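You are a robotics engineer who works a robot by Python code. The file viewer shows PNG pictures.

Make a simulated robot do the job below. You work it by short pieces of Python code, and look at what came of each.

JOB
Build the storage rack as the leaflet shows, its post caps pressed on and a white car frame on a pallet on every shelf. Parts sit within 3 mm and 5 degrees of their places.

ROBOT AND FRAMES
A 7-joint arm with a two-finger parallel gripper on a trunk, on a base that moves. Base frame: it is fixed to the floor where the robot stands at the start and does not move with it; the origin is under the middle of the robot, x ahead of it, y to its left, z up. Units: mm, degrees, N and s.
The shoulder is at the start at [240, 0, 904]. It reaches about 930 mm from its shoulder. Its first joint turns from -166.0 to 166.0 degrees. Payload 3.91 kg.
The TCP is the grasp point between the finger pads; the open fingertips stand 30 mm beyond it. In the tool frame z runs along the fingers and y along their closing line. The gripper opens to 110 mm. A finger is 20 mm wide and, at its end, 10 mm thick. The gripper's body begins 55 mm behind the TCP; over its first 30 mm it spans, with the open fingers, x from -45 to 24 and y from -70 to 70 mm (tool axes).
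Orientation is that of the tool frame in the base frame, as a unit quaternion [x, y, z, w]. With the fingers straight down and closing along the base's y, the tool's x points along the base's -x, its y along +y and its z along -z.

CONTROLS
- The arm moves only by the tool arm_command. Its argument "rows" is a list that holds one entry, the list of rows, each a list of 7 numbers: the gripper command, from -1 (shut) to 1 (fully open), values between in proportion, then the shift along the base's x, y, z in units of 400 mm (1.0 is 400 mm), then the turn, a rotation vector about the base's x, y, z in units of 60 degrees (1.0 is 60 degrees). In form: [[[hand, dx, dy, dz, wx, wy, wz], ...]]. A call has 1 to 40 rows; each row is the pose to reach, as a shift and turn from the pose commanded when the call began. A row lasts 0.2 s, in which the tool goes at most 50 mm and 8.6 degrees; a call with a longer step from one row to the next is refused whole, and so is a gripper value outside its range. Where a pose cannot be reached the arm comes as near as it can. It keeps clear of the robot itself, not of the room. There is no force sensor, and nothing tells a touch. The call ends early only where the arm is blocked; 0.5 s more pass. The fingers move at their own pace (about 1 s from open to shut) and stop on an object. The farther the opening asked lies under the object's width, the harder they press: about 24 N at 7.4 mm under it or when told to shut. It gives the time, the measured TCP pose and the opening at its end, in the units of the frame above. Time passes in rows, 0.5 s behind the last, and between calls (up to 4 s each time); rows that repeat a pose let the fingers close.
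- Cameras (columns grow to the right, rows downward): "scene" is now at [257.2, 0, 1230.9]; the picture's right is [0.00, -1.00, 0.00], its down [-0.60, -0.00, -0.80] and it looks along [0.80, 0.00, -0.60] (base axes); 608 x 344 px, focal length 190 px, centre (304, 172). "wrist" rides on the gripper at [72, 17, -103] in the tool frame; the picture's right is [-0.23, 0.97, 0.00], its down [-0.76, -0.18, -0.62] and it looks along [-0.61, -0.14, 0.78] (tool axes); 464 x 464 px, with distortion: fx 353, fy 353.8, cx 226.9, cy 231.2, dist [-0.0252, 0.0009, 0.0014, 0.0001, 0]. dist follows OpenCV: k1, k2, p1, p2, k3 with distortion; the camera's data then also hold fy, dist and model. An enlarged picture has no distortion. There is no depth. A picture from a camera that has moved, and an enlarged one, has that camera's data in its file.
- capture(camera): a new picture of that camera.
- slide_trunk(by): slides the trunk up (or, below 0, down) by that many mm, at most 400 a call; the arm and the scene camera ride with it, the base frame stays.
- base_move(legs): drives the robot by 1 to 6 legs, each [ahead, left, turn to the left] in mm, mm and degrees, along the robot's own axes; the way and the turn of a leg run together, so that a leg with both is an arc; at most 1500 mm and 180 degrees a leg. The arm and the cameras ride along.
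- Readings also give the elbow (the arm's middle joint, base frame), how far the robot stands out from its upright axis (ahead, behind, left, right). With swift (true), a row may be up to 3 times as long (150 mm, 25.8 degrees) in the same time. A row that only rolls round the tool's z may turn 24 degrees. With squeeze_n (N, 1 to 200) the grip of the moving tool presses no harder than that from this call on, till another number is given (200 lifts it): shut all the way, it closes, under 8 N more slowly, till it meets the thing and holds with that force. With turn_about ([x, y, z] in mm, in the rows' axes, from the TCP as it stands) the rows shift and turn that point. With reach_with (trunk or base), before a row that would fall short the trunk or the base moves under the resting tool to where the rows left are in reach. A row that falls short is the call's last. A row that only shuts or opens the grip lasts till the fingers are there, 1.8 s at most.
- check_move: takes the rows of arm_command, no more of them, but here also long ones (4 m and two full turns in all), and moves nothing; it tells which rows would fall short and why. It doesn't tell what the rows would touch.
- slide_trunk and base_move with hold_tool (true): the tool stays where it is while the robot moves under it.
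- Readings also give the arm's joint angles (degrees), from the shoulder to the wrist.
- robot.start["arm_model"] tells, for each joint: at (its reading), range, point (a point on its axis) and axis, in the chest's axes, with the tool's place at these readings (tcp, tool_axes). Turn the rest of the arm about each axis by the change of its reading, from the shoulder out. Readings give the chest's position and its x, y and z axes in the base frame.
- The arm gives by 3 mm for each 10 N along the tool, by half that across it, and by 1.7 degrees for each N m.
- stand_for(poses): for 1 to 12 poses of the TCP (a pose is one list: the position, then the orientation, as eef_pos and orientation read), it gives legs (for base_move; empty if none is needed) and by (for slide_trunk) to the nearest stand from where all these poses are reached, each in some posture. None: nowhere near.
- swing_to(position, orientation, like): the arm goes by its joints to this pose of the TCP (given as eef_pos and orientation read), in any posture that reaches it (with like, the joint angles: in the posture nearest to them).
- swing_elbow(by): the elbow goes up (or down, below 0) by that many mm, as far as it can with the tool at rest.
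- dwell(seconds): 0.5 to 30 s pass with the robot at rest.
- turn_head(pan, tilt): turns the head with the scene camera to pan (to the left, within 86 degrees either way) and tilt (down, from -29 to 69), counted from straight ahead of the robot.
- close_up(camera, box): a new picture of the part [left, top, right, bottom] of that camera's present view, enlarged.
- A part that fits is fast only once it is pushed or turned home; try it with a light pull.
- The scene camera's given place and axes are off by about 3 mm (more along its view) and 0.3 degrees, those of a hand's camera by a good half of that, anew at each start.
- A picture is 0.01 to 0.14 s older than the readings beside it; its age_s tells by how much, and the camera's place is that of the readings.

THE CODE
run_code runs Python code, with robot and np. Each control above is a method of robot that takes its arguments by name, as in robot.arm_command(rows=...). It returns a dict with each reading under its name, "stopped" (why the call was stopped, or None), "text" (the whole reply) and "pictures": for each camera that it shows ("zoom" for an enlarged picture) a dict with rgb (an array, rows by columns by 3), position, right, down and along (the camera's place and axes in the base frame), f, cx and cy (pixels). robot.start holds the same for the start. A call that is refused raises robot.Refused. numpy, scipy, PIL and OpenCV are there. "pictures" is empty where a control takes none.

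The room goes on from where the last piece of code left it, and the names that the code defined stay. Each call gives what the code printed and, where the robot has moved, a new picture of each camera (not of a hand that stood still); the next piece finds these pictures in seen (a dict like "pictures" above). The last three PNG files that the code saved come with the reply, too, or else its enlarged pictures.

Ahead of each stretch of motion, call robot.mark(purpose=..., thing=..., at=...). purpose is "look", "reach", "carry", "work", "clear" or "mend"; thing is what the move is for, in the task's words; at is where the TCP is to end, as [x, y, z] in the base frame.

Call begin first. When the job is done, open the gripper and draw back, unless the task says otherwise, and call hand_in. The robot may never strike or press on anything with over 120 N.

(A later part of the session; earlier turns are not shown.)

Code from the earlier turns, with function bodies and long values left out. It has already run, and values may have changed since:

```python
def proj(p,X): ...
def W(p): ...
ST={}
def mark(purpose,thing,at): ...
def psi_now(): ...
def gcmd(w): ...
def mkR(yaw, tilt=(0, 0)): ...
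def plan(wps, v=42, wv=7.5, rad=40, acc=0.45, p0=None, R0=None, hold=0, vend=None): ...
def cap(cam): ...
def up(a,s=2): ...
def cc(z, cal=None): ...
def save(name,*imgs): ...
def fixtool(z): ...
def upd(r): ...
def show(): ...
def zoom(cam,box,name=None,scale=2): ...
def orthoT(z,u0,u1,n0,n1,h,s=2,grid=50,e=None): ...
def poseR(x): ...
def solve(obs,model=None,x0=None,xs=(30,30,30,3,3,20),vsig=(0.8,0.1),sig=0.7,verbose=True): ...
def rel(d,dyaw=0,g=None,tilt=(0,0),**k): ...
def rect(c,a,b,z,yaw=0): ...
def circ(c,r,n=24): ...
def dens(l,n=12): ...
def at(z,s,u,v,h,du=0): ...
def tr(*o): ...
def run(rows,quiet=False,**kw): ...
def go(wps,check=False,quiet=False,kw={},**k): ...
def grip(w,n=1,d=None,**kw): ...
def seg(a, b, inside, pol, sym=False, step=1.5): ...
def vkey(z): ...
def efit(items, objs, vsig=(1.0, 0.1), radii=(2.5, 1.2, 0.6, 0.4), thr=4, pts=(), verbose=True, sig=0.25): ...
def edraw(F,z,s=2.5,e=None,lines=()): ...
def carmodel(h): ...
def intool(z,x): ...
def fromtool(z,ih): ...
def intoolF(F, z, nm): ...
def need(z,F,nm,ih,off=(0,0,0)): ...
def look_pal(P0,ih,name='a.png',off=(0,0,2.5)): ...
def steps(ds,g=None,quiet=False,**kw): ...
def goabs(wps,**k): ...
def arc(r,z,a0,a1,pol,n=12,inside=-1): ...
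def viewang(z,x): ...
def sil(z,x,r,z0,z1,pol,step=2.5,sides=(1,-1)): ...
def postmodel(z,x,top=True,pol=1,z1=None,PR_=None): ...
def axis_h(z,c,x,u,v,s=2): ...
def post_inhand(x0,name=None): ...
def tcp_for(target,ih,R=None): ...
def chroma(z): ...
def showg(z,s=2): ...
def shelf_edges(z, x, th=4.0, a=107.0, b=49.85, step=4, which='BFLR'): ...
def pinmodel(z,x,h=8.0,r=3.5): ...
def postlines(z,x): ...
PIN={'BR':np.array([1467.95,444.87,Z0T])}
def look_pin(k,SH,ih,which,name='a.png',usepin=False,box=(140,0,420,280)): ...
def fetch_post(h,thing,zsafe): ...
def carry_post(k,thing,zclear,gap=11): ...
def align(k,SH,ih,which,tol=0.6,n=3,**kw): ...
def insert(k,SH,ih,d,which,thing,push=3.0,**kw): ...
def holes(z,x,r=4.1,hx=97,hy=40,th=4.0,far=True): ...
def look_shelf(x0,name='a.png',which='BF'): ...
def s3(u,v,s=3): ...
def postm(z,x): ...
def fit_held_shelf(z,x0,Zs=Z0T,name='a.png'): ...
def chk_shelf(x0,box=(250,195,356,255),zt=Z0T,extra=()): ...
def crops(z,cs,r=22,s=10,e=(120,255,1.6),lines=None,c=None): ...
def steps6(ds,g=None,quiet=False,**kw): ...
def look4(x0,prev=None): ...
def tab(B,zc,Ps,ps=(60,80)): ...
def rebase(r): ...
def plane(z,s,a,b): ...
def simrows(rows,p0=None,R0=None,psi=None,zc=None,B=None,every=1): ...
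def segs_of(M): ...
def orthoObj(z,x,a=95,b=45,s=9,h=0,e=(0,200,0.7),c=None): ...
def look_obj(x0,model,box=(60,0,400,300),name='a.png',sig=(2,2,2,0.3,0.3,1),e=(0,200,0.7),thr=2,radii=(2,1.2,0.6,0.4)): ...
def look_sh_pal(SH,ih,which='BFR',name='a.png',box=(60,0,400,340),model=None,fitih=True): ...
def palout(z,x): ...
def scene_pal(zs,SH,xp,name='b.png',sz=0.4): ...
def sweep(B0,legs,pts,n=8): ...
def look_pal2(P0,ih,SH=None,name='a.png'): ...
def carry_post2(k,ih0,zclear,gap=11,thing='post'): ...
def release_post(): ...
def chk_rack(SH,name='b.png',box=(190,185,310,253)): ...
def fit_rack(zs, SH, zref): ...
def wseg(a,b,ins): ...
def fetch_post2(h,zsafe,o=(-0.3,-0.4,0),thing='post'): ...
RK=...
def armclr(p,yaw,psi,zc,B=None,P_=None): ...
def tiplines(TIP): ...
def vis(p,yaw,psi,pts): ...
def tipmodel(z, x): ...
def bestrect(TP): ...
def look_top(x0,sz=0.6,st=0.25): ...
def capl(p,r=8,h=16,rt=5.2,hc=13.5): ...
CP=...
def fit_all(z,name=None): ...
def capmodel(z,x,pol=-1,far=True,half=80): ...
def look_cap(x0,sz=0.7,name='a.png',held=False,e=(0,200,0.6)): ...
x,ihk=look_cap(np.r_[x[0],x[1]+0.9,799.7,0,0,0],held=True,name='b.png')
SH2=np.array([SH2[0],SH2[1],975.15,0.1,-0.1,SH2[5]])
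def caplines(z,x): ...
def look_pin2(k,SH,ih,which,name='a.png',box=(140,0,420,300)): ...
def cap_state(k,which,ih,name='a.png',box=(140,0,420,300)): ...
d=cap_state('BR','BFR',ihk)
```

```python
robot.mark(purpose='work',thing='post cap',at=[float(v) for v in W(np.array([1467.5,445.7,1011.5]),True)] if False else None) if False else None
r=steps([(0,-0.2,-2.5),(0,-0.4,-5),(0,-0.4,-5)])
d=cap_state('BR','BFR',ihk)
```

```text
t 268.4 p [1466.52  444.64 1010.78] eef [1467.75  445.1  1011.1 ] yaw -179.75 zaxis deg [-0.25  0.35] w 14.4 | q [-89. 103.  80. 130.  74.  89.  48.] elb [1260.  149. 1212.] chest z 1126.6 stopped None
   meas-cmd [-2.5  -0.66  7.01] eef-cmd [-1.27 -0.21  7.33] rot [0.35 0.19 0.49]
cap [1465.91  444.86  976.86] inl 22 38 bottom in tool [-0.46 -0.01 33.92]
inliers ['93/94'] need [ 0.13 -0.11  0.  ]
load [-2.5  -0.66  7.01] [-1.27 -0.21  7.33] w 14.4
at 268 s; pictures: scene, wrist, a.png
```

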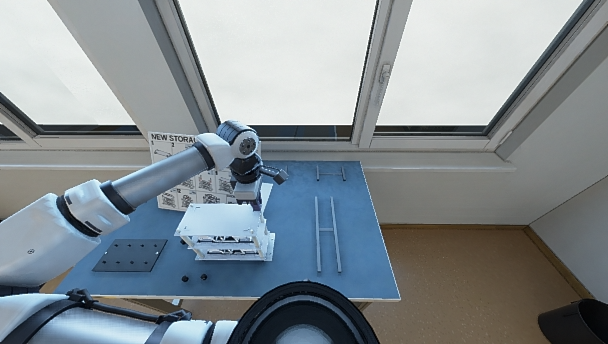

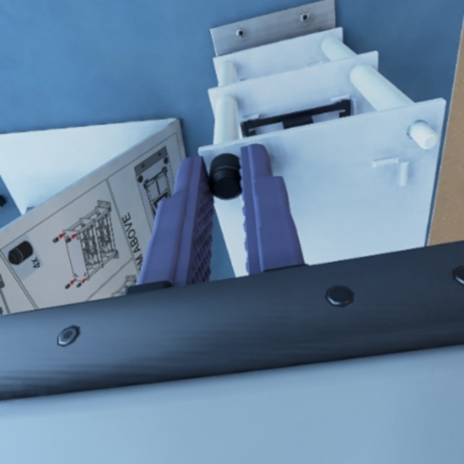

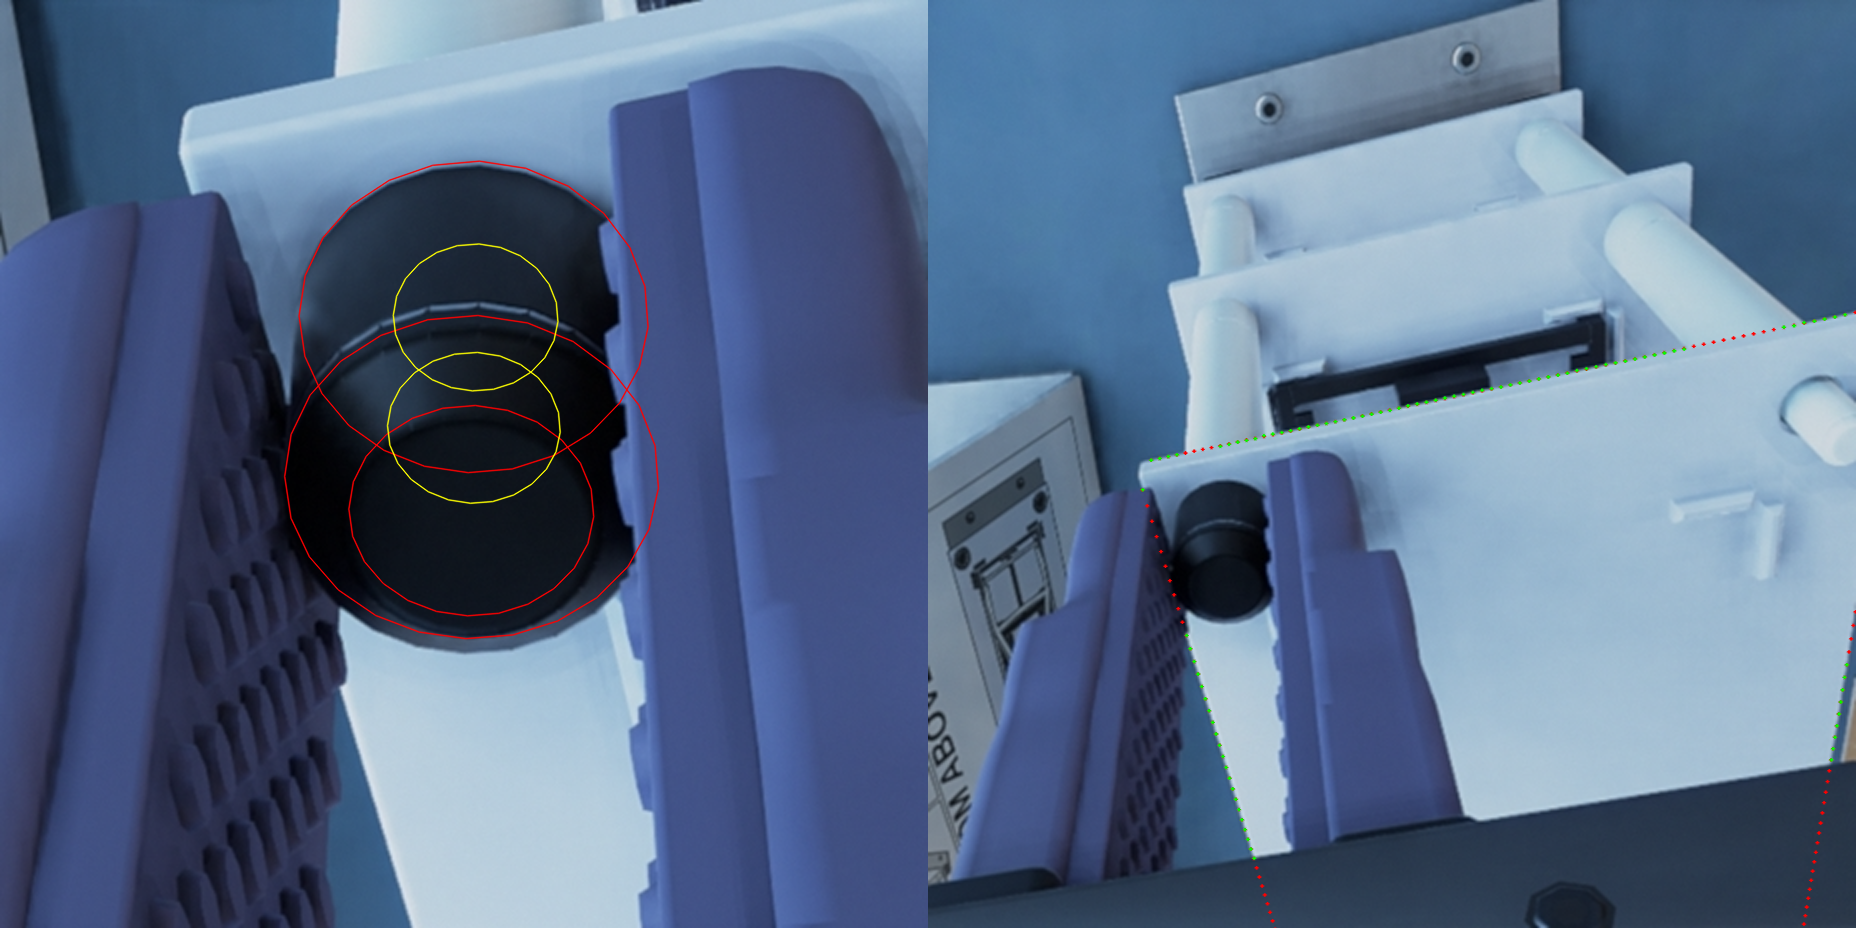

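```python
zA=zoom('wrist',(140,0,420,300))
r=steps([(-0.6,0,5),(-1,0,9.8),(-1,0,9.8)])
d=cap_state('BR','BFR',ihk)
```

```text
t 269.2 p [1467.69  446.13 1013.2 ] eef [1466.51  445.38 1013.  ] yaw -179.80 zaxis deg [-0.17  0.06] w 14.3 | q [-89. 103.  80. 130.  74.  89.  49.] elb [1257.  151. 1215.] chest z 1127.4 stopped None
   meas-cmd [-0.33  0.82 -0.37] eef-cmd [-1.51  0.07 -0.57] rot [0.06 0.11 0.45]
cap [1467.11  446.16  979.28] inl 21 38 bottom in tool [-0.47 -0.   33.92]
inliers ['91/95'] need [-0.21  0.01 -0.78]
load [-0.33  0.82 -0.37] [-1.51  0.07 -0.57] w 14.3
at 269 s; pictures: scene, wrist, a.png
```

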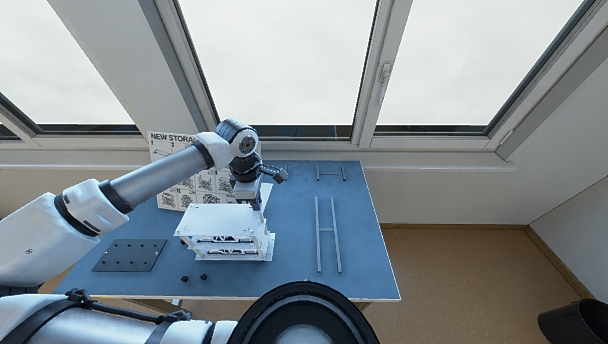

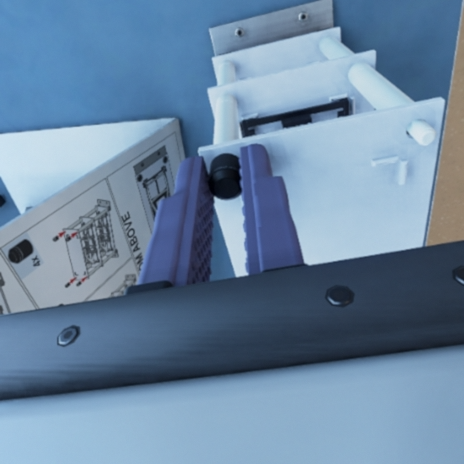

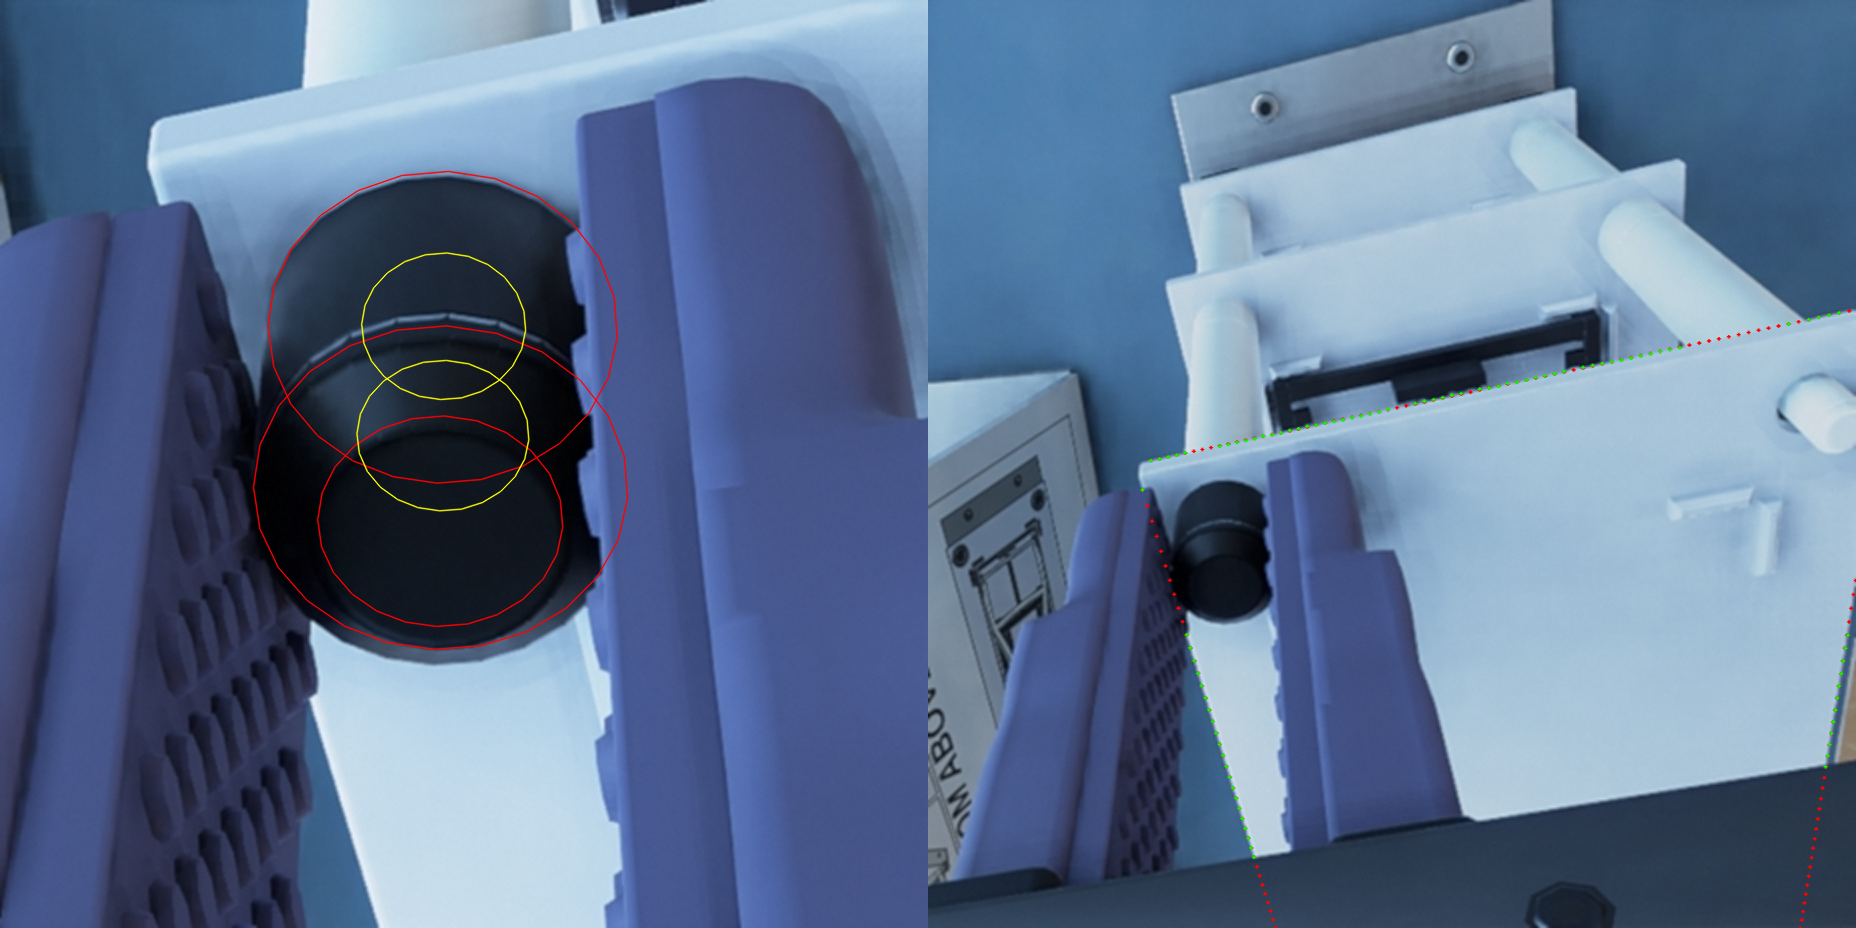

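```python
zB=zoom('wrist',(140,0,420,300))
import cv2
def shift(a,b,box):
    g=lambda z:cv2.cvtColor(z['rgb'],cv2.COLOR_RGB2GRAY).astype(np.float32)[box[1]:box[3],box[0]:box[2]]
    A,B=g(a),g(b); Wm=np.eye(2,3,dtype=np.float32)
    cc_,Wm=cv2.findTransformECC(A,B,Wm,cv2.MOTION_TRANSLATION,(3,100,1e-5),None,3); return np.round(Wm[:,2],2),round(cc_,3)
print(zA['rgb'].shape)
s=zA['rgb'].shape[0]/928
for nm,b in dict(corner=(200,440,260,485),locator=(730,470,870,590),low=(590,140,780,210),flange=(230,30,640,130),cap=(255,475,335,620),finger=(340,440,480,600)).items():
    print(nm,shift(zA,zB,[int(v*s) for v in b]))
A=zA['rgb'].astype(float);B=zB['rgb'].astype(float)
save('a.png',np.clip(128+3*(B-A),0,255).astype(np.uint8))
```

```text
(464, 464, 3)
corner (array([-0.11,  0.11], dtype=float32), 0.996)
locator (array([-1.35, -1.44], dtype=float32), 0.728)
low (array([-3.33, -1.53], dtype=float32), 0.99)
flange (array([-2.45, -0.66], dtype=float32), 0.983)
cap (array([0.16, 0.14], dtype=float32), 0.996)
finger (array([-0.37,  0.05], dtype=float32), 0.987)
at 269 s; pictures: a.png
```

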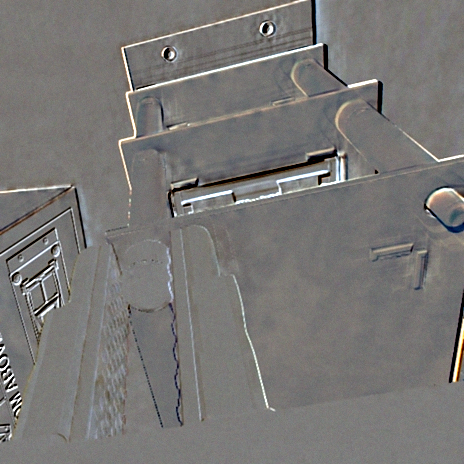

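```python
print(psi_now())
p0=ST['p'].copy()
for yw in (335,):
    wps=[(np.r_[p0[:2],1062],180,32),((1330,425,1075),250,32),((1185,414.5,1030),yw,32),((1182.9,414.5,862),yw,32)]
    rows=plan(wps,rad=[25,60,50]); print(len(rows)); simrows(rows)
    print(robot.check_move(rows=[rows])['text'][:400])
for psi in (60,70,78):
    for yw in (320,335,350,360):
        print(psi,yw,armclr((1182.9,414.5,834),yw,psi,1127))
print(RK.min(0),RK.max(0))
```

```text
81.87422298916653
28
0 [1468.  446. 1022.] yaw -180 q [-89, 104, 79, 130, 72, 90, 49] elb [1257.  152. 1220.] arm clr 209 hand clr 94
1 [1467.  446. 1049.] yaw -180 q [-90, 105, 75, 128, 69, 92, 49] elb [1261.  150. 1232.] arm clr 226 hand clr 107
2 [1454.  444. 1063.] yaw -173 q [-91, 106, 74, 127, 67, 93, 46] elb [1262.  139. 1238.] arm clr 237 hand clr 115
3 [1440.  442. 1065.] yaw -166 q [-93, 106, 74, 126, 67, 93, 41] elb [1262.  128. 1239.] arm clr 239 hand clr 117
4 [1425.  440. 1066.] yaw -158 q [-95, 107, 74, 125, 67, 93, 36] elb [1262.  119. 1239.] arm clr 243 hand clr 123
5 [1411.  437. 1067.] yaw -151 q [-96, 107, 74, 124, 68, 93, 32] elb [1262.  109. 1240.] arm clr 247 hand clr 130
6 [1397.  435. 1069.] yaw -144 q [-98, 107, 75, 123, 68, 93, 27] elb [1262.  101. 1240.] arm clr 251 hand clr 138
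7 [1382.  433. 1070.] yaw -137 q [-99, 107, 75, 122, 68, 93, 22] elb [1263.   93. 1240.] arm clr 255 hand clr 146
8 [1368.  431. 1071.] yaw -129 q [-100, 107, 75, 120, 68, 94, 17] elb [1264.   86. 1241.] arm clr 259 hand clr 155
9 [1354.  429. 1073.] yaw -122 q [-101, 107, 76, 119, 68, 94, 12] elb [1265.   80. 1241.] arm clr 263 hand clr 164
10 [1339.  427. 1074.] yaw -115 q [-102, 107, 76, 118, 68, 94, 8] elb [1265.   74. 1241.] arm clr 267 hand clr 165
11 [1326.  425. 1073.] yaw -107 q [-103, 107, 77, 116, 69, 94, 3] elb [1266.   70. 1241.] arm clr 269 hand clr 166
12 [1313.  424. 1070.] yaw -100 q [-103, 107, 78, 115, 69, 94, -3] elb [1266.   67. 1239.] arm clr 269 hand clr 167
13 [1301.  423. 1066.] yaw -93 q [-104, 107, 78, 114, 70, 94, -8] elb [1265.   65. 1237.] arm clr 269 hand clr 165
14 [1288.  422. 1062.] yaw -86 q [-104, 106, 79, 112, 71, 93, -13] elb [1265.   62. 1235.] arm clr 269 hand clr 163
15 [1276.  421. 1058.] yaw -78 q [-104, 106, 80, 111, 72, 93, -19] elb [1265.   61. 1233.] arm clr 268 hand clr 162
16 [1263.  420. 1054.] yaw -71 q [-105, 106, 81, 109, 72, 93, -24] elb [1264.   60. 1230.] arm clr 268 hand clr 163
17 [1251.  419. 1050.] yaw -64 q [-105, 105, 82, 108, 73, 93, -30] elb [1264.   59. 1228.] arm clr 268 hand clr 166
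18 [1239.  418. 1047.] yaw -56 q [-105, 105, 83, 106, 73, 92, -35] elb [1263.   58. 1226.] arm clr 268 hand clr 164
19 [1226.  417. 1043.] yaw -49 q [-105, 105, 84, 104, 74, 92, -41] elb [1262.   58. 1224.] arm clr 268 hand clr 161
20 [1214.  417. 1039.] yaw -42 q [-105, 105, 84, 103, 75, 92, -46] elb [1262.   59. 1221.] arm clr 268 hand clr 158
21 [1201.  416. 1035.] yaw -35 q [-105, 104, 85, 101, 75, 92, -51] elb [1261.   60. 1219.] arm clr 268 hand clr 157
22 [1189.  415. 1019.] yaw -27 q [-104, 103, 87, 99, 77, 91, -57] elb [1259.   60. 1211.] arm clr 262 hand clr 150
23 [1184.  414.  979.] yaw -25 q [-104, 100, 90, 100, 80, 88, -59] elb [1255.   60. 1191.] arm clr 244 hand clr 131
24 [1184.  414.  938.] yaw -25 q [-104, 97, 94, 100, 83, 85, -60] elb [1251.   60. 1171.] arm clr 224 hand clr 111
25 [1183.  414.  898.] yaw -25 q [-104, 94, 97, 100, 87, 82, -60] elb [1249.   62. 1151.] arm clr 204 hand clr 92
26 [1183.  414.  871.] yaw -25 q [-103, 92, 100, 100, 89, 80, -60] elb [1248.   64. 1137.] arm clr 192 hand clr 79
27 [1183.  415.  862.] yaw -25 q [-103, 92, 100, 100, 90, 79, -60] elb [1248.   65. 1133.] arm clr 187 hand clr 75
every row is in reach
60 320 {'q': [-97, 105, 118, 99, 77, 61, -44], 'e': [1253.0, 102.0, 1206.0], 'ua': 242, 'el': 270, 'fa': 60}
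60 335 {'q': [-97, 105, 118, 99, 77, 61, -59], 'e': [1253.0, 102.0, 1206.0], 'ua': 242, 'el': 270, 'fa': 60}
60 350 {'q': [-97, 105, 118, 99, 77, 61, -74], 'e': [1253.0, 102.0, 1206.0], 'ua': 242, 'el': 270, 'fa': 60}
60 360 {'q': [-97, 105, 118, 99, 77, 61, -84], 'e': [1253.0, 102.0, 1206.0], 'ua': 242, 'el': 270, 'fa': 60}
70 320 {'q': [-100, 98, 111, 99, 84, 69, -45], 'e': [1248.0, 83.0, 1167.0], 'ua': 241, 'el': 262, 'fa': 59}
70 335 {'q': [-100, 98, 111, 99, 84, 69, -60], 'e': [1248.0, 83.0, 1167.0], 'ua': 241, 'el': 262, 'fa': 59}
70 350 {'q': [-100, 98, 111, 99, 84, 69, -75], 'e': [1248.0, 83.0, 1167.0], 'ua': 241, 'el': 262, 'fa': 59}
70 360 {'q': [-100, 98, 111, 99, 84, 69, -85], 'e': [1248.0, 83.0, 1167.0], 'ua': 241, 'el': 262, 'fa': 59}
78 320 {'q': [-102, 93, 105, 99, 90, 75, -45], 'e': [1247.0, 71.0, 1134.0], 'ua': 239, 'el': 255, 'fa': 56}
78 335 {'q': [-102, 93, 105, 99, 90, 75, -60], 'e': [1247.0, 71.0, 1134.0], 'ua': 239, 'el': 255, 'fa': 56}
78 350 {'q': [-102, 93, 105, 99, 90, 75, -75], 'e': [1247.0, 71.0, 1134.0], 'ua': 239, 'el': 255, 'fa': 56}
78 360 {'q': [-102, 93, 105, 99, 90, 75, -85], 'e': [1247.0, 71.0, 1134.0], 'ua': 239, 'el': 255, 'fa': 56}
[1264.  355.  895.] [1478.  455.  985.]
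at 269 s; pictures: scene, wrist
```

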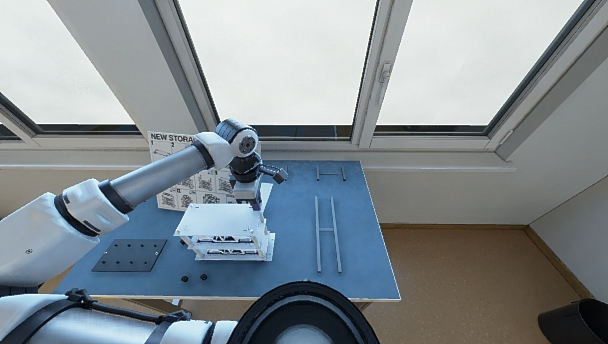

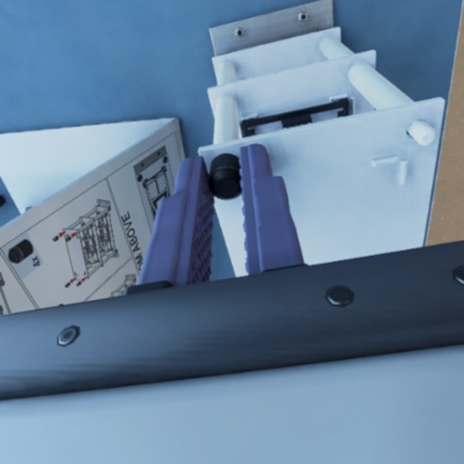

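```python
r=steps([(0,0,-3),(0,0,-5.5),(0,0,-5.5),(0,0,-2.8)])
mark('clear','post cap',(1467,445.5,1060))
grip(32)
zc1=zoom('wrist',(140,0,420,300))
p0=ST['p'].copy()
mark('reach','post cap',(1182.9,414.5,834))
wps=[(np.r_[p0[:2],1062],180,32),((1330,425,1075),255,32),((1183,414.5,1045),348,32),((1182.9,414.5,862),348,32)]
r=goabs(wps,rad=[25,60,45])
x,t=look_cap(np.r_[CP[1][:2],800.0,0,0,0])
save('b.png',zc1['rgb'])
```

```text
t 270.1 p [1466.55  446.01 1010.71] eef [1467.02  444.76 1012.2 ] yaw -179.65 zaxis deg [-0.12 -0.  ] w 14.3 | q [-89. 103.  80. 130.  74.  89.  49.] elb [1256.  149. 1217.] chest z 1127.6 stopped None
   meas-cmd [-1.46  0.71 -0.06] eef-cmd [-1.   -0.55  1.43] rot [0.   0.06 0.6 ]
grip 32 -> 32.3 None [1466.55  446.1  1010.23]
t 277.5 p [1183.66  417.4   865.09] eef [1184.31  415.68  865.6 ] yaw -11.99 zaxis deg [ 0.37 -0.35] w 32.3 | q [-102.   96.  104.   99.   86.   76.  -73.] elb [1245.   74. 1154.] chest z 1127.1 stopped None
   meas-cmd [-0.74  2.1   1.89] eef-cmd [-0.09  0.38  2.4 ] rot [-0.34 -0.31  0.25]
cap [1182.43  416.71  800.62] inl 51 62 bottom in tool [ 1.54 -0.64 64.46]
at 278 s; pictures: scene, wrist, a.png, b.png
```

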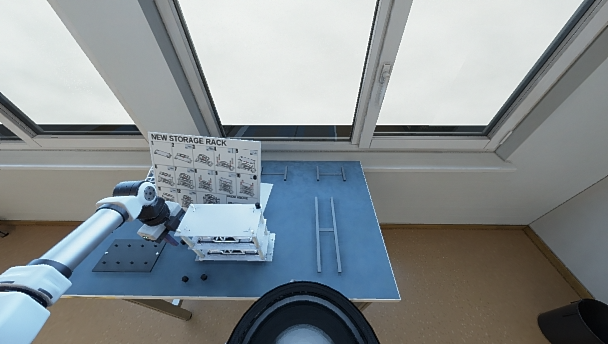

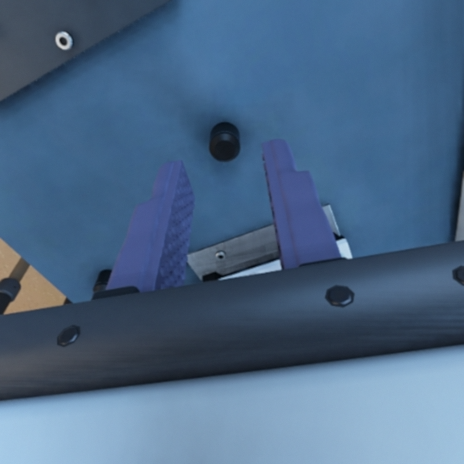

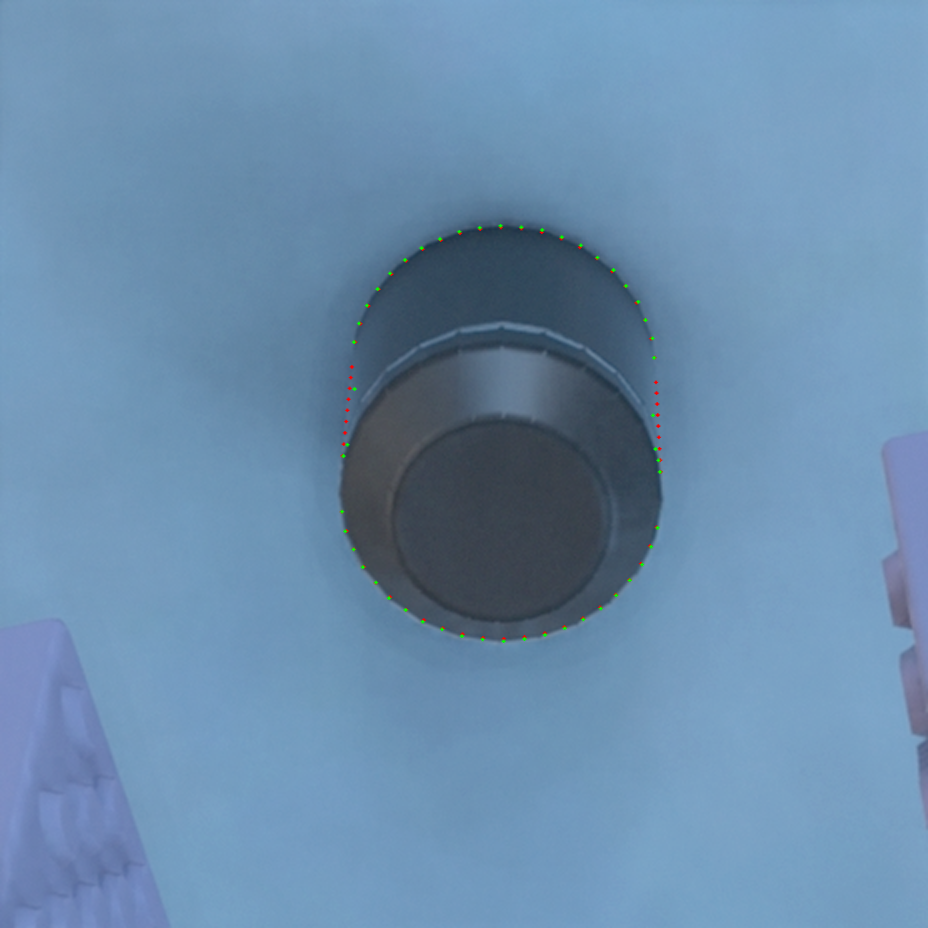

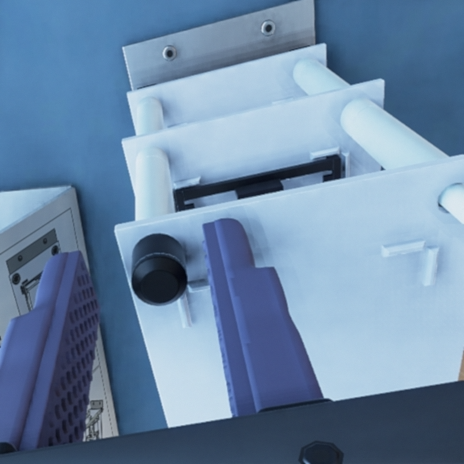

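```python
zs=zoom('scene',[172,192,280,262]); F=fit_all(zs,'c.png'); print(F['s1'],F['sh'])
d=ST['R']@(t[0]-np.array([0,0,34.1])); print(d)
r=go([rel(d,g=26)],vend=5)
x,t=look_cap(x,name=None)
```

```text
s1 [1370.45  404.54  894.85    0.     -0.      0.13] sd [0.13 0.16 0.15 0.1  0.09 0.06]
sh [1369.6   405.34  975.22    0.28   -0.25   -0.05] sd [0.2  0.25 0.21 0.08 0.07 0.05]
 views [('scene', [-0.34, -0.04, 0.76, -0.08, -0.01, -0.04])]
 edges [('scene', 's1', '91/108/135', 0.09), ('scene', 'W', '87/95/113', 0.06), ('scene', 'sh', '254/301/324', 0.1)] pts []
[1370.45  404.54  894.85    0.     -0.      0.13] [1369.6   405.34  975.22    0.28   -0.25   -0.05]
[ -1.44  -0.49 -30.37]
t 278.7 p [1182.55  415.97  833.28] eef [1182.57  416.    834.6 ] yaw -11.98 zaxis deg [ 0.54 -0.32] w 26.1 | q [-101.   93.  106.   98.   88.   74.  -73.] elb [1249.   76. 1138.] chest z 1127.1 stopped None
   meas-cmd [-0.4   1.16  0.45] eef-cmd [-0.39  1.19  1.77] rot [-0.31 -0.48  0.27]
cap [1182.46  415.8   800.38] inl 45 62 bottom in tool [ 0.4  -0.07 32.91]
at 279 s; pictures: scene, wrist, c.png
```

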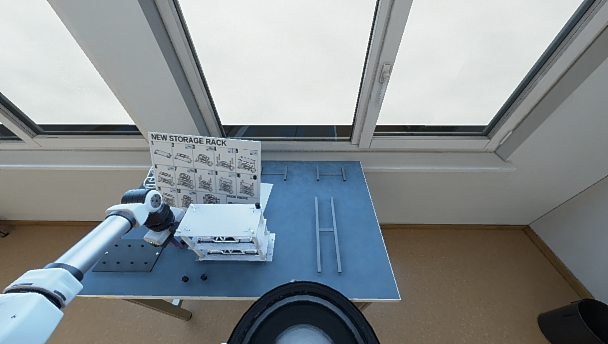

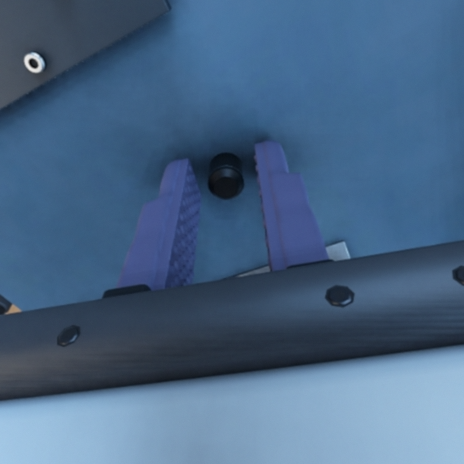

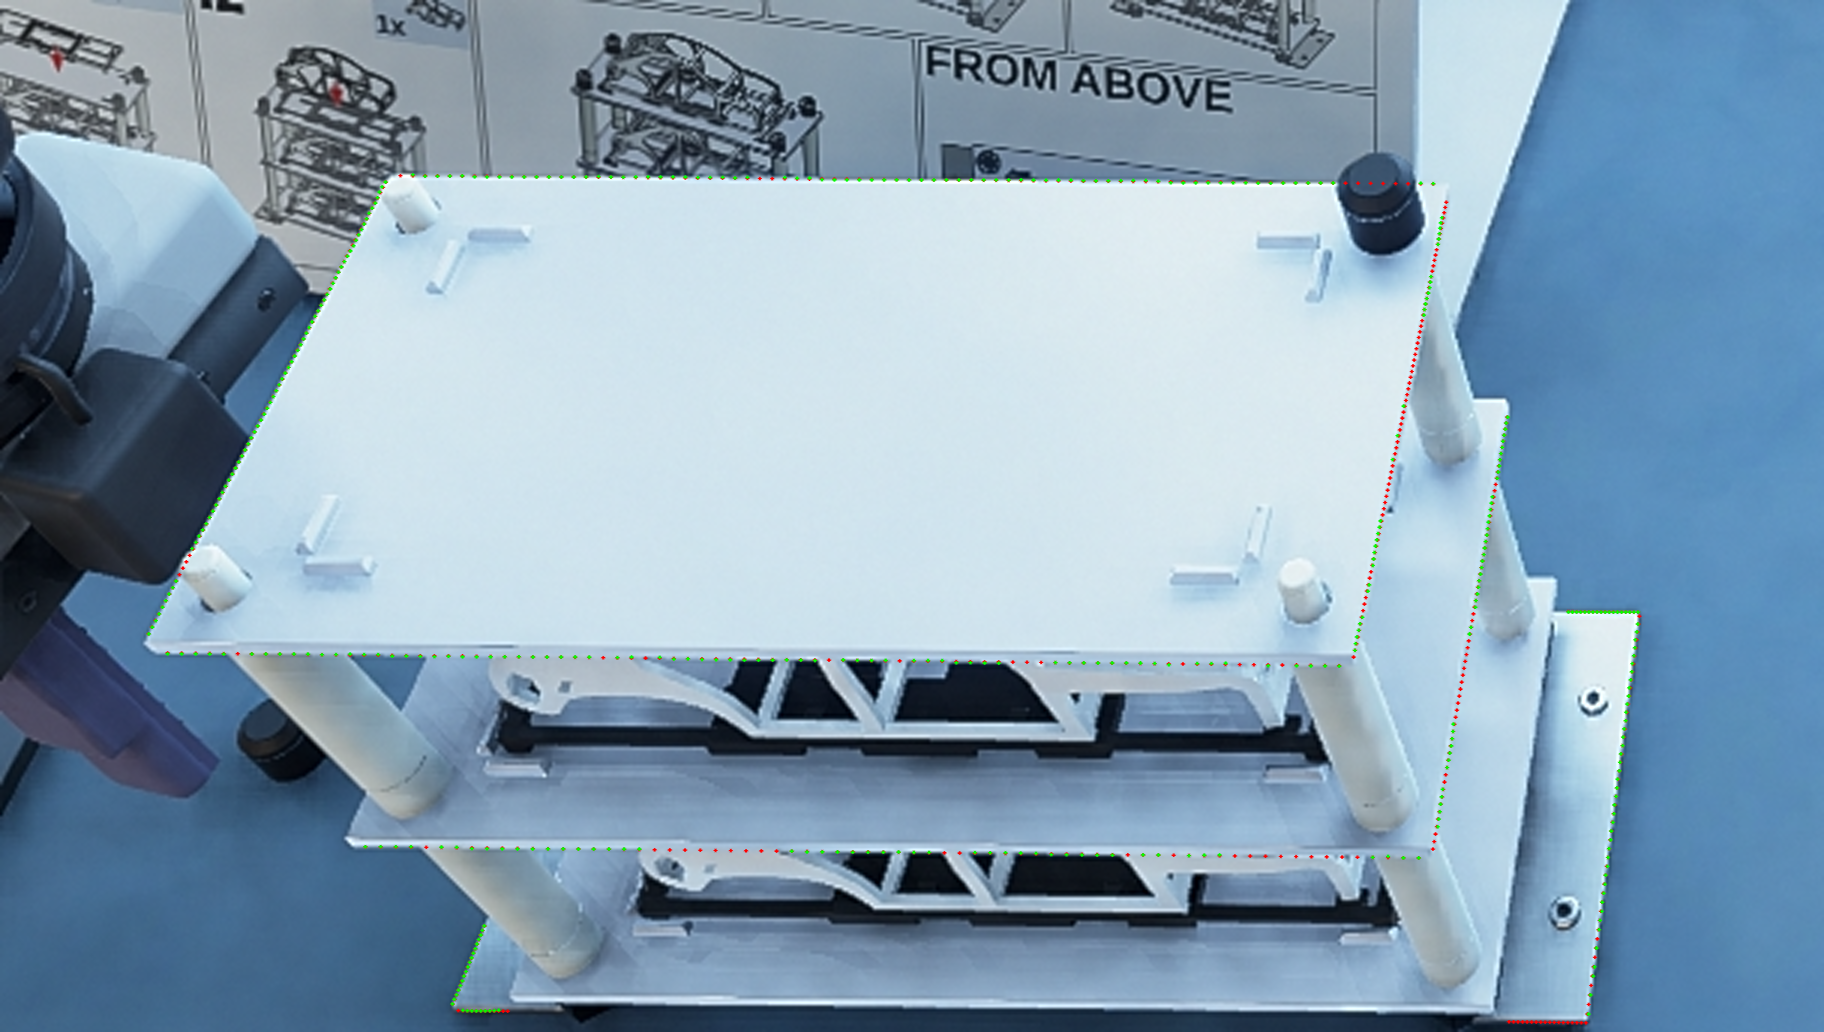

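```python
grip(0,d=(-0.2,0,1.3))
x,t=look_cap(x,sz=0.7)
```

```text
grip 0 -> 13.7 None [1182.38  415.84  833.99]
cap [1182.08  415.34  799.51] inl 25 62 bottom in tool [ 0.5  -0.39 34.47]
at 280 s; pictures: scene, wrist, a.png
```

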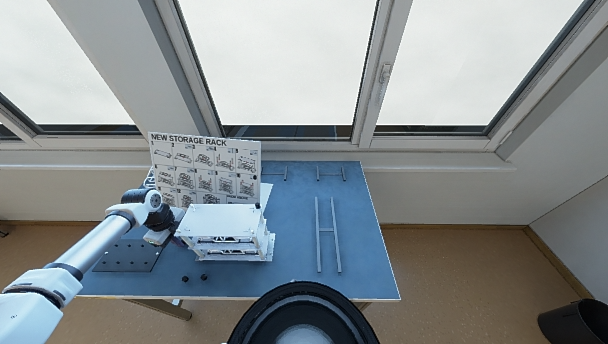

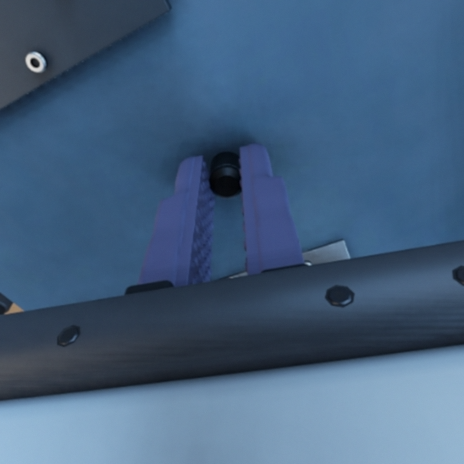

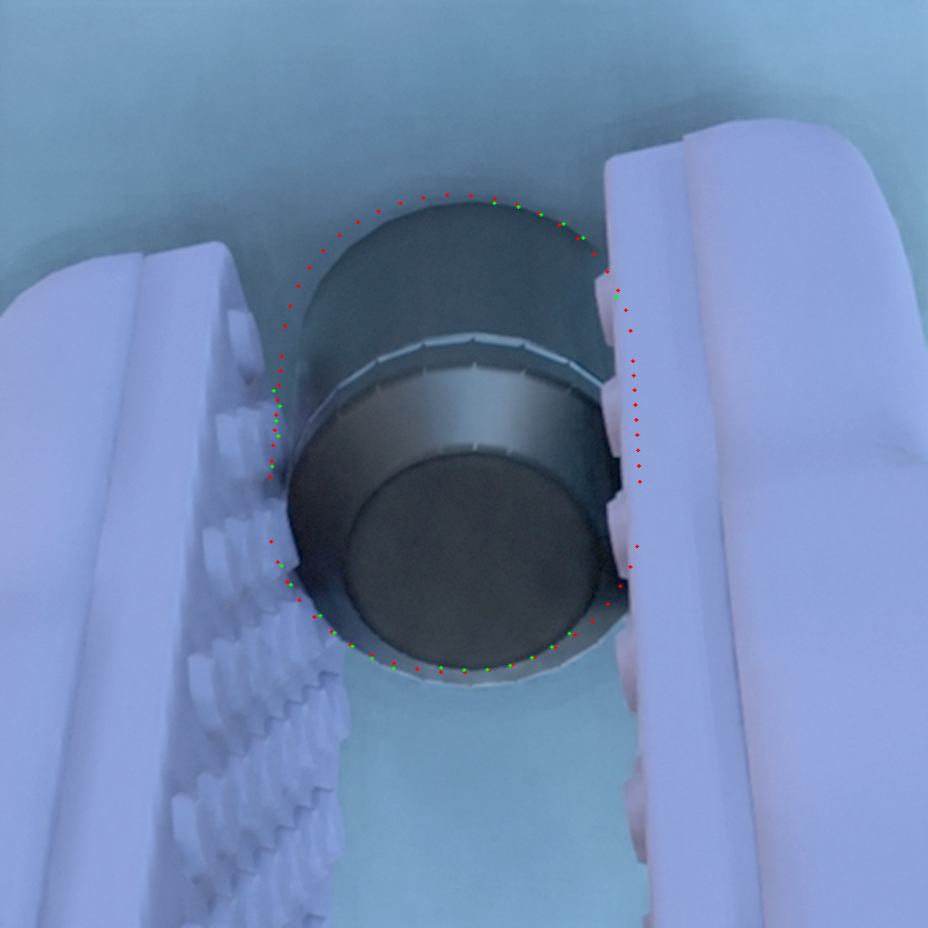

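```python
x0=fromtool(cap('wrist'),(np.array([0.1,0.1,33.9]),ihk[1])); x0[3:]=0
x,t=look_cap(x0,held=True,sz=0.7); ih2=t
print(ih2[0])
tgt=np.r_[1466.3,365.3,985.15+9]
pH=tcp_for(tgt,ih2,mkR(285)); print(pH)
p0=ST['p'].copy()
wps=[(np.r_[p0[:2],1058],348,0),((pH[0]-5,pH[1],1062),287,0),(pH,285,0)]
rows=plan(wps,rad=[45,25],vend=8); print(len(rows)); simrows(rows,every=2)
print(robot.check_move(rows=[rows])['text'][:300])
print(armclr((1466.3,365.3,1003),285,psi_now(),1127))
```

```text
cap [1182.34  415.94  800.18] inl 29 38 bottom in tool [ 0.36  0.25 33.81]
[ 0.36  0.25 33.81]
[1466.15  364.89 1027.96]
18
0 [1182.  416.  843.] yaw -12 q [-101, 94, 105, 98, 88, 75, -73] elb [1247.   75. 1144.] arm clr 176 hand clr 69
2 [1182.  416.  909.] yaw -12 q [-103, 99, 100, 100, 82, 79, -72] elb [1251.   68. 1178.] arm clr 208 hand clr 96
4 [1182.  416.  990.] yaw -12 q [-104, 105, 93, 99, 76, 85, -71] elb [1260.   64. 1218.] arm clr 248 hand clr 135
6 [1209.  411. 1057.] yaw -18 q [-106, 110, 86, 101, 70, 90, -67] elb [1272.   55. 1251.] arm clr 284 hand clr 169
8 [1275.  399. 1059.] yaw -32 q [-109, 110, 82, 113, 68, 89, -62] elb [1278.   37. 1257.] arm clr 287 hand clr 173
10 [1341.  387. 1060.] yaw -47 q [-110, 111, 78, 124, 66, 88, -58] elb [1282.   30. 1261.] arm clr 289 hand clr 179
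12 [1406.  375. 1061.] yaw -61 q [-109, 111, 73, 133, 63, 88, -54] elb [1281.   35. 1263.] arm clr 291 hand clr 190
14 [1454.  366. 1058.] yaw -72 q [-106, 110, 70, 139, 62, 87, -53] elb [1277.   51. 1263.] arm clr 293 hand clr 190
16 [1466.  365. 1032.] yaw -75 q [-105, 109, 73, 142, 66, 85, -53] elb [1272.   60. 1252.] arm clr 281 hand clr 181
17 [1466.  365. 1028.] yaw -75 q [-105, 109, 74, 142, 66, 85, -53] elb [1271.   61. 1251.] arm clr 279 hand clr 179
every row is in reach
{'q': [-104, 107, 78, 143, 71, 83, -54], 'e': [1267.0, 65.0, 1241.0], 'ua': 252, 'el': 319, 'fa': 173}
at 280 s; pictures: scene, wrist, a.png
```

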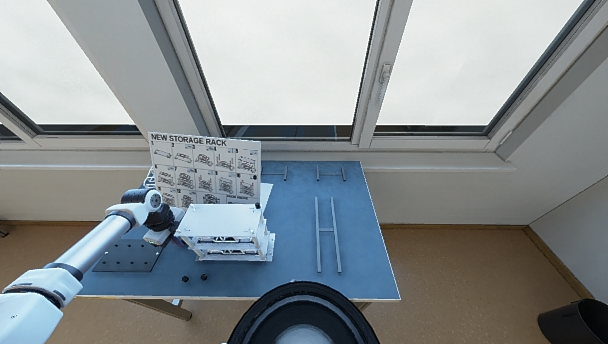

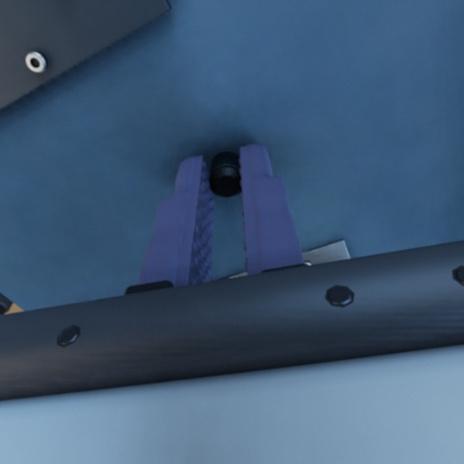

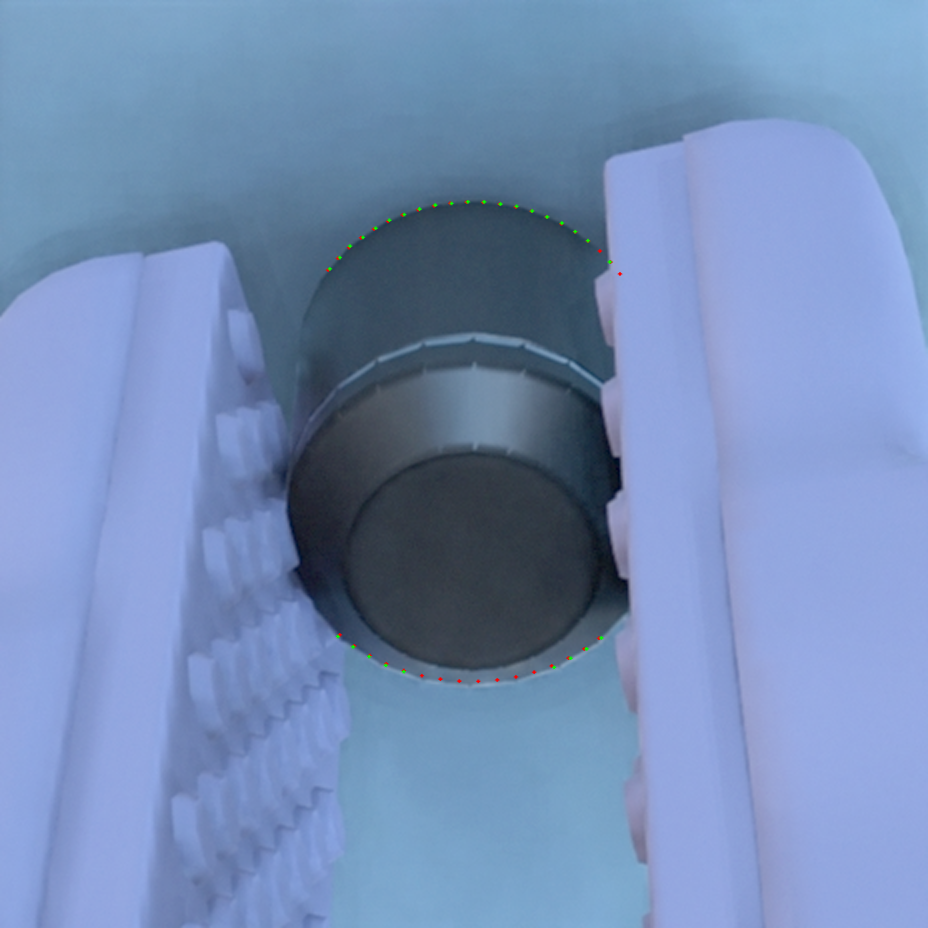

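```python
mark('carry','post cap',(1466.2,365,1009))
r=goabs(wps,rad=[45,25],vend=8)
d=cap_state('FR','FR',ih2)
```

```text
t 283.9 p [1467.33  366.86 1029.02] eef [1467.87  365.75 1029.3 ] yaw -74.68 zaxis deg [-0.18 -0.05] w 13.6 | q [-104.  107.   74.  142.   67.   86.  -54.] elb [1269.   64. 1244.] chest z 1126.9 stopped None
   meas-cmd [-0.33  1.17 -0.14] eef-cmd [0.22 0.06 0.14] rot [-0.1   0.15  0.57]
cap [1467.36  367.18  995.21] inl 33 38 bottom in tool [ 0.3   0.22 33.81]
inliers ['64/66'] need [  0.5   -2.45 -19.51]
load [-0.33  1.17 -0.14] [0.22 0.06 0.14] w 13.6
at 284 s; pictures: scene, wrist, a.png
```

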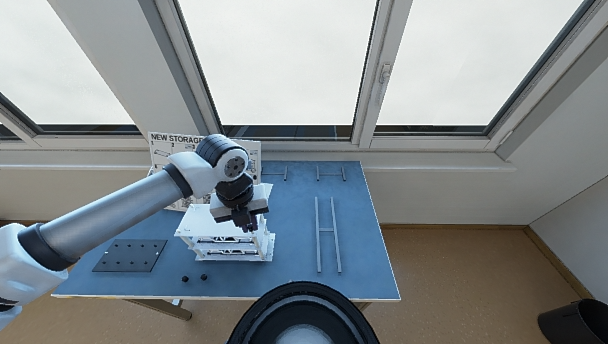

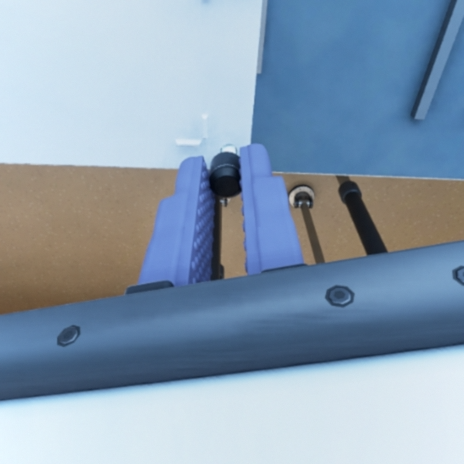

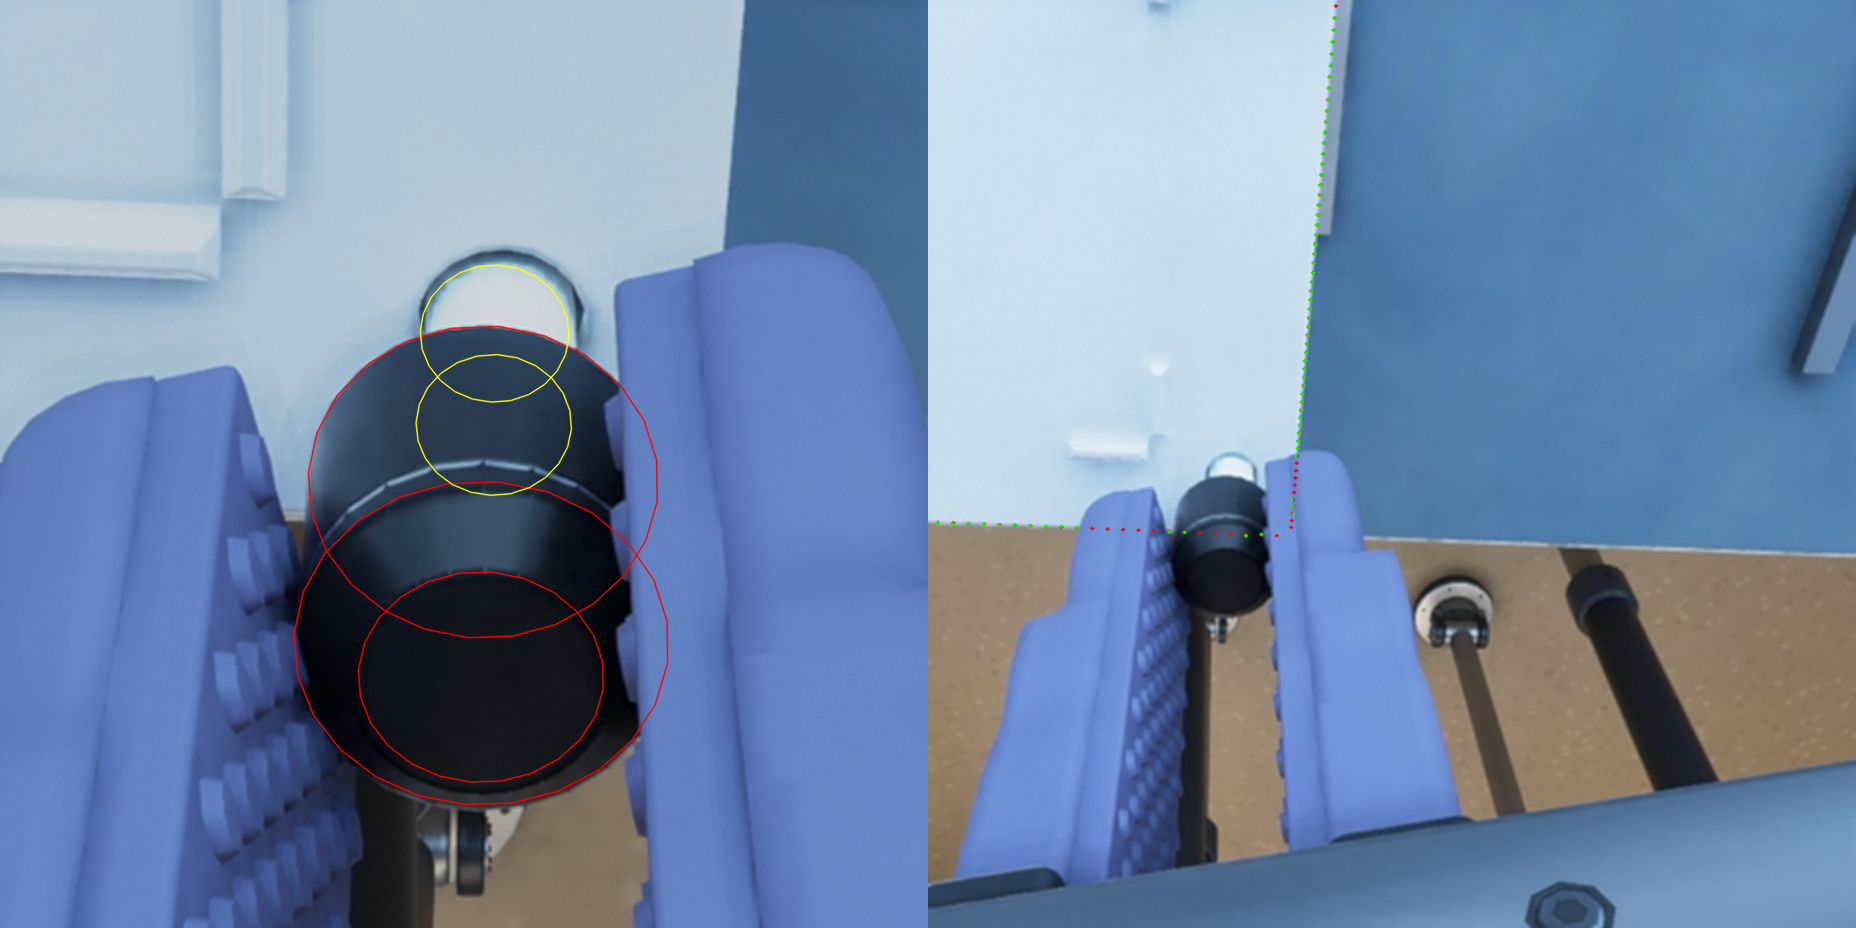

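```python
PIN['FR']=PIN['FR']+[0.3,0.2,0]
r=steps([(0.3,-1.0,-4),(0.5,-1.7,-7.7)])
d=cap_state('FR','FR',ih2)
c=proj(cc(cap('scene')),PIN['FR']+[0,0,12])[0]; zs=zoom('scene',[c[0]-16,c[1]-12,c[0]+16,c[1]+10]); save('b.png',zs['rgb'])
```

```text
t 284.5 p [1467.17  365.23 1022.11] eef [1466.4   365.64 1021.9 ] yaw -74.62 zaxis deg [-0.13 -0.19] w 13.6 | q [-104.  107.   75.  142.   68.   86.  -54.] elb [1265.   64. 1240.] chest z 1126.9 stopped None
   meas-cmd [-0.98  1.24  0.65] eef-cmd [-1.75  1.66  0.44] rot [-0.25  0.11  0.63]
cap [1467.24  365.47  988.3 ] inl 31 38 bottom in tool [ 0.31  0.24 33.81]
inliers ['59/62'] need [  0.94  -1.19 -12.19]
load [-0.98  1.24  0.65] [-1.75  1.66  0.44] w 13.6
at 285 s; pictures: scene, wrist, a.png, b.png
```

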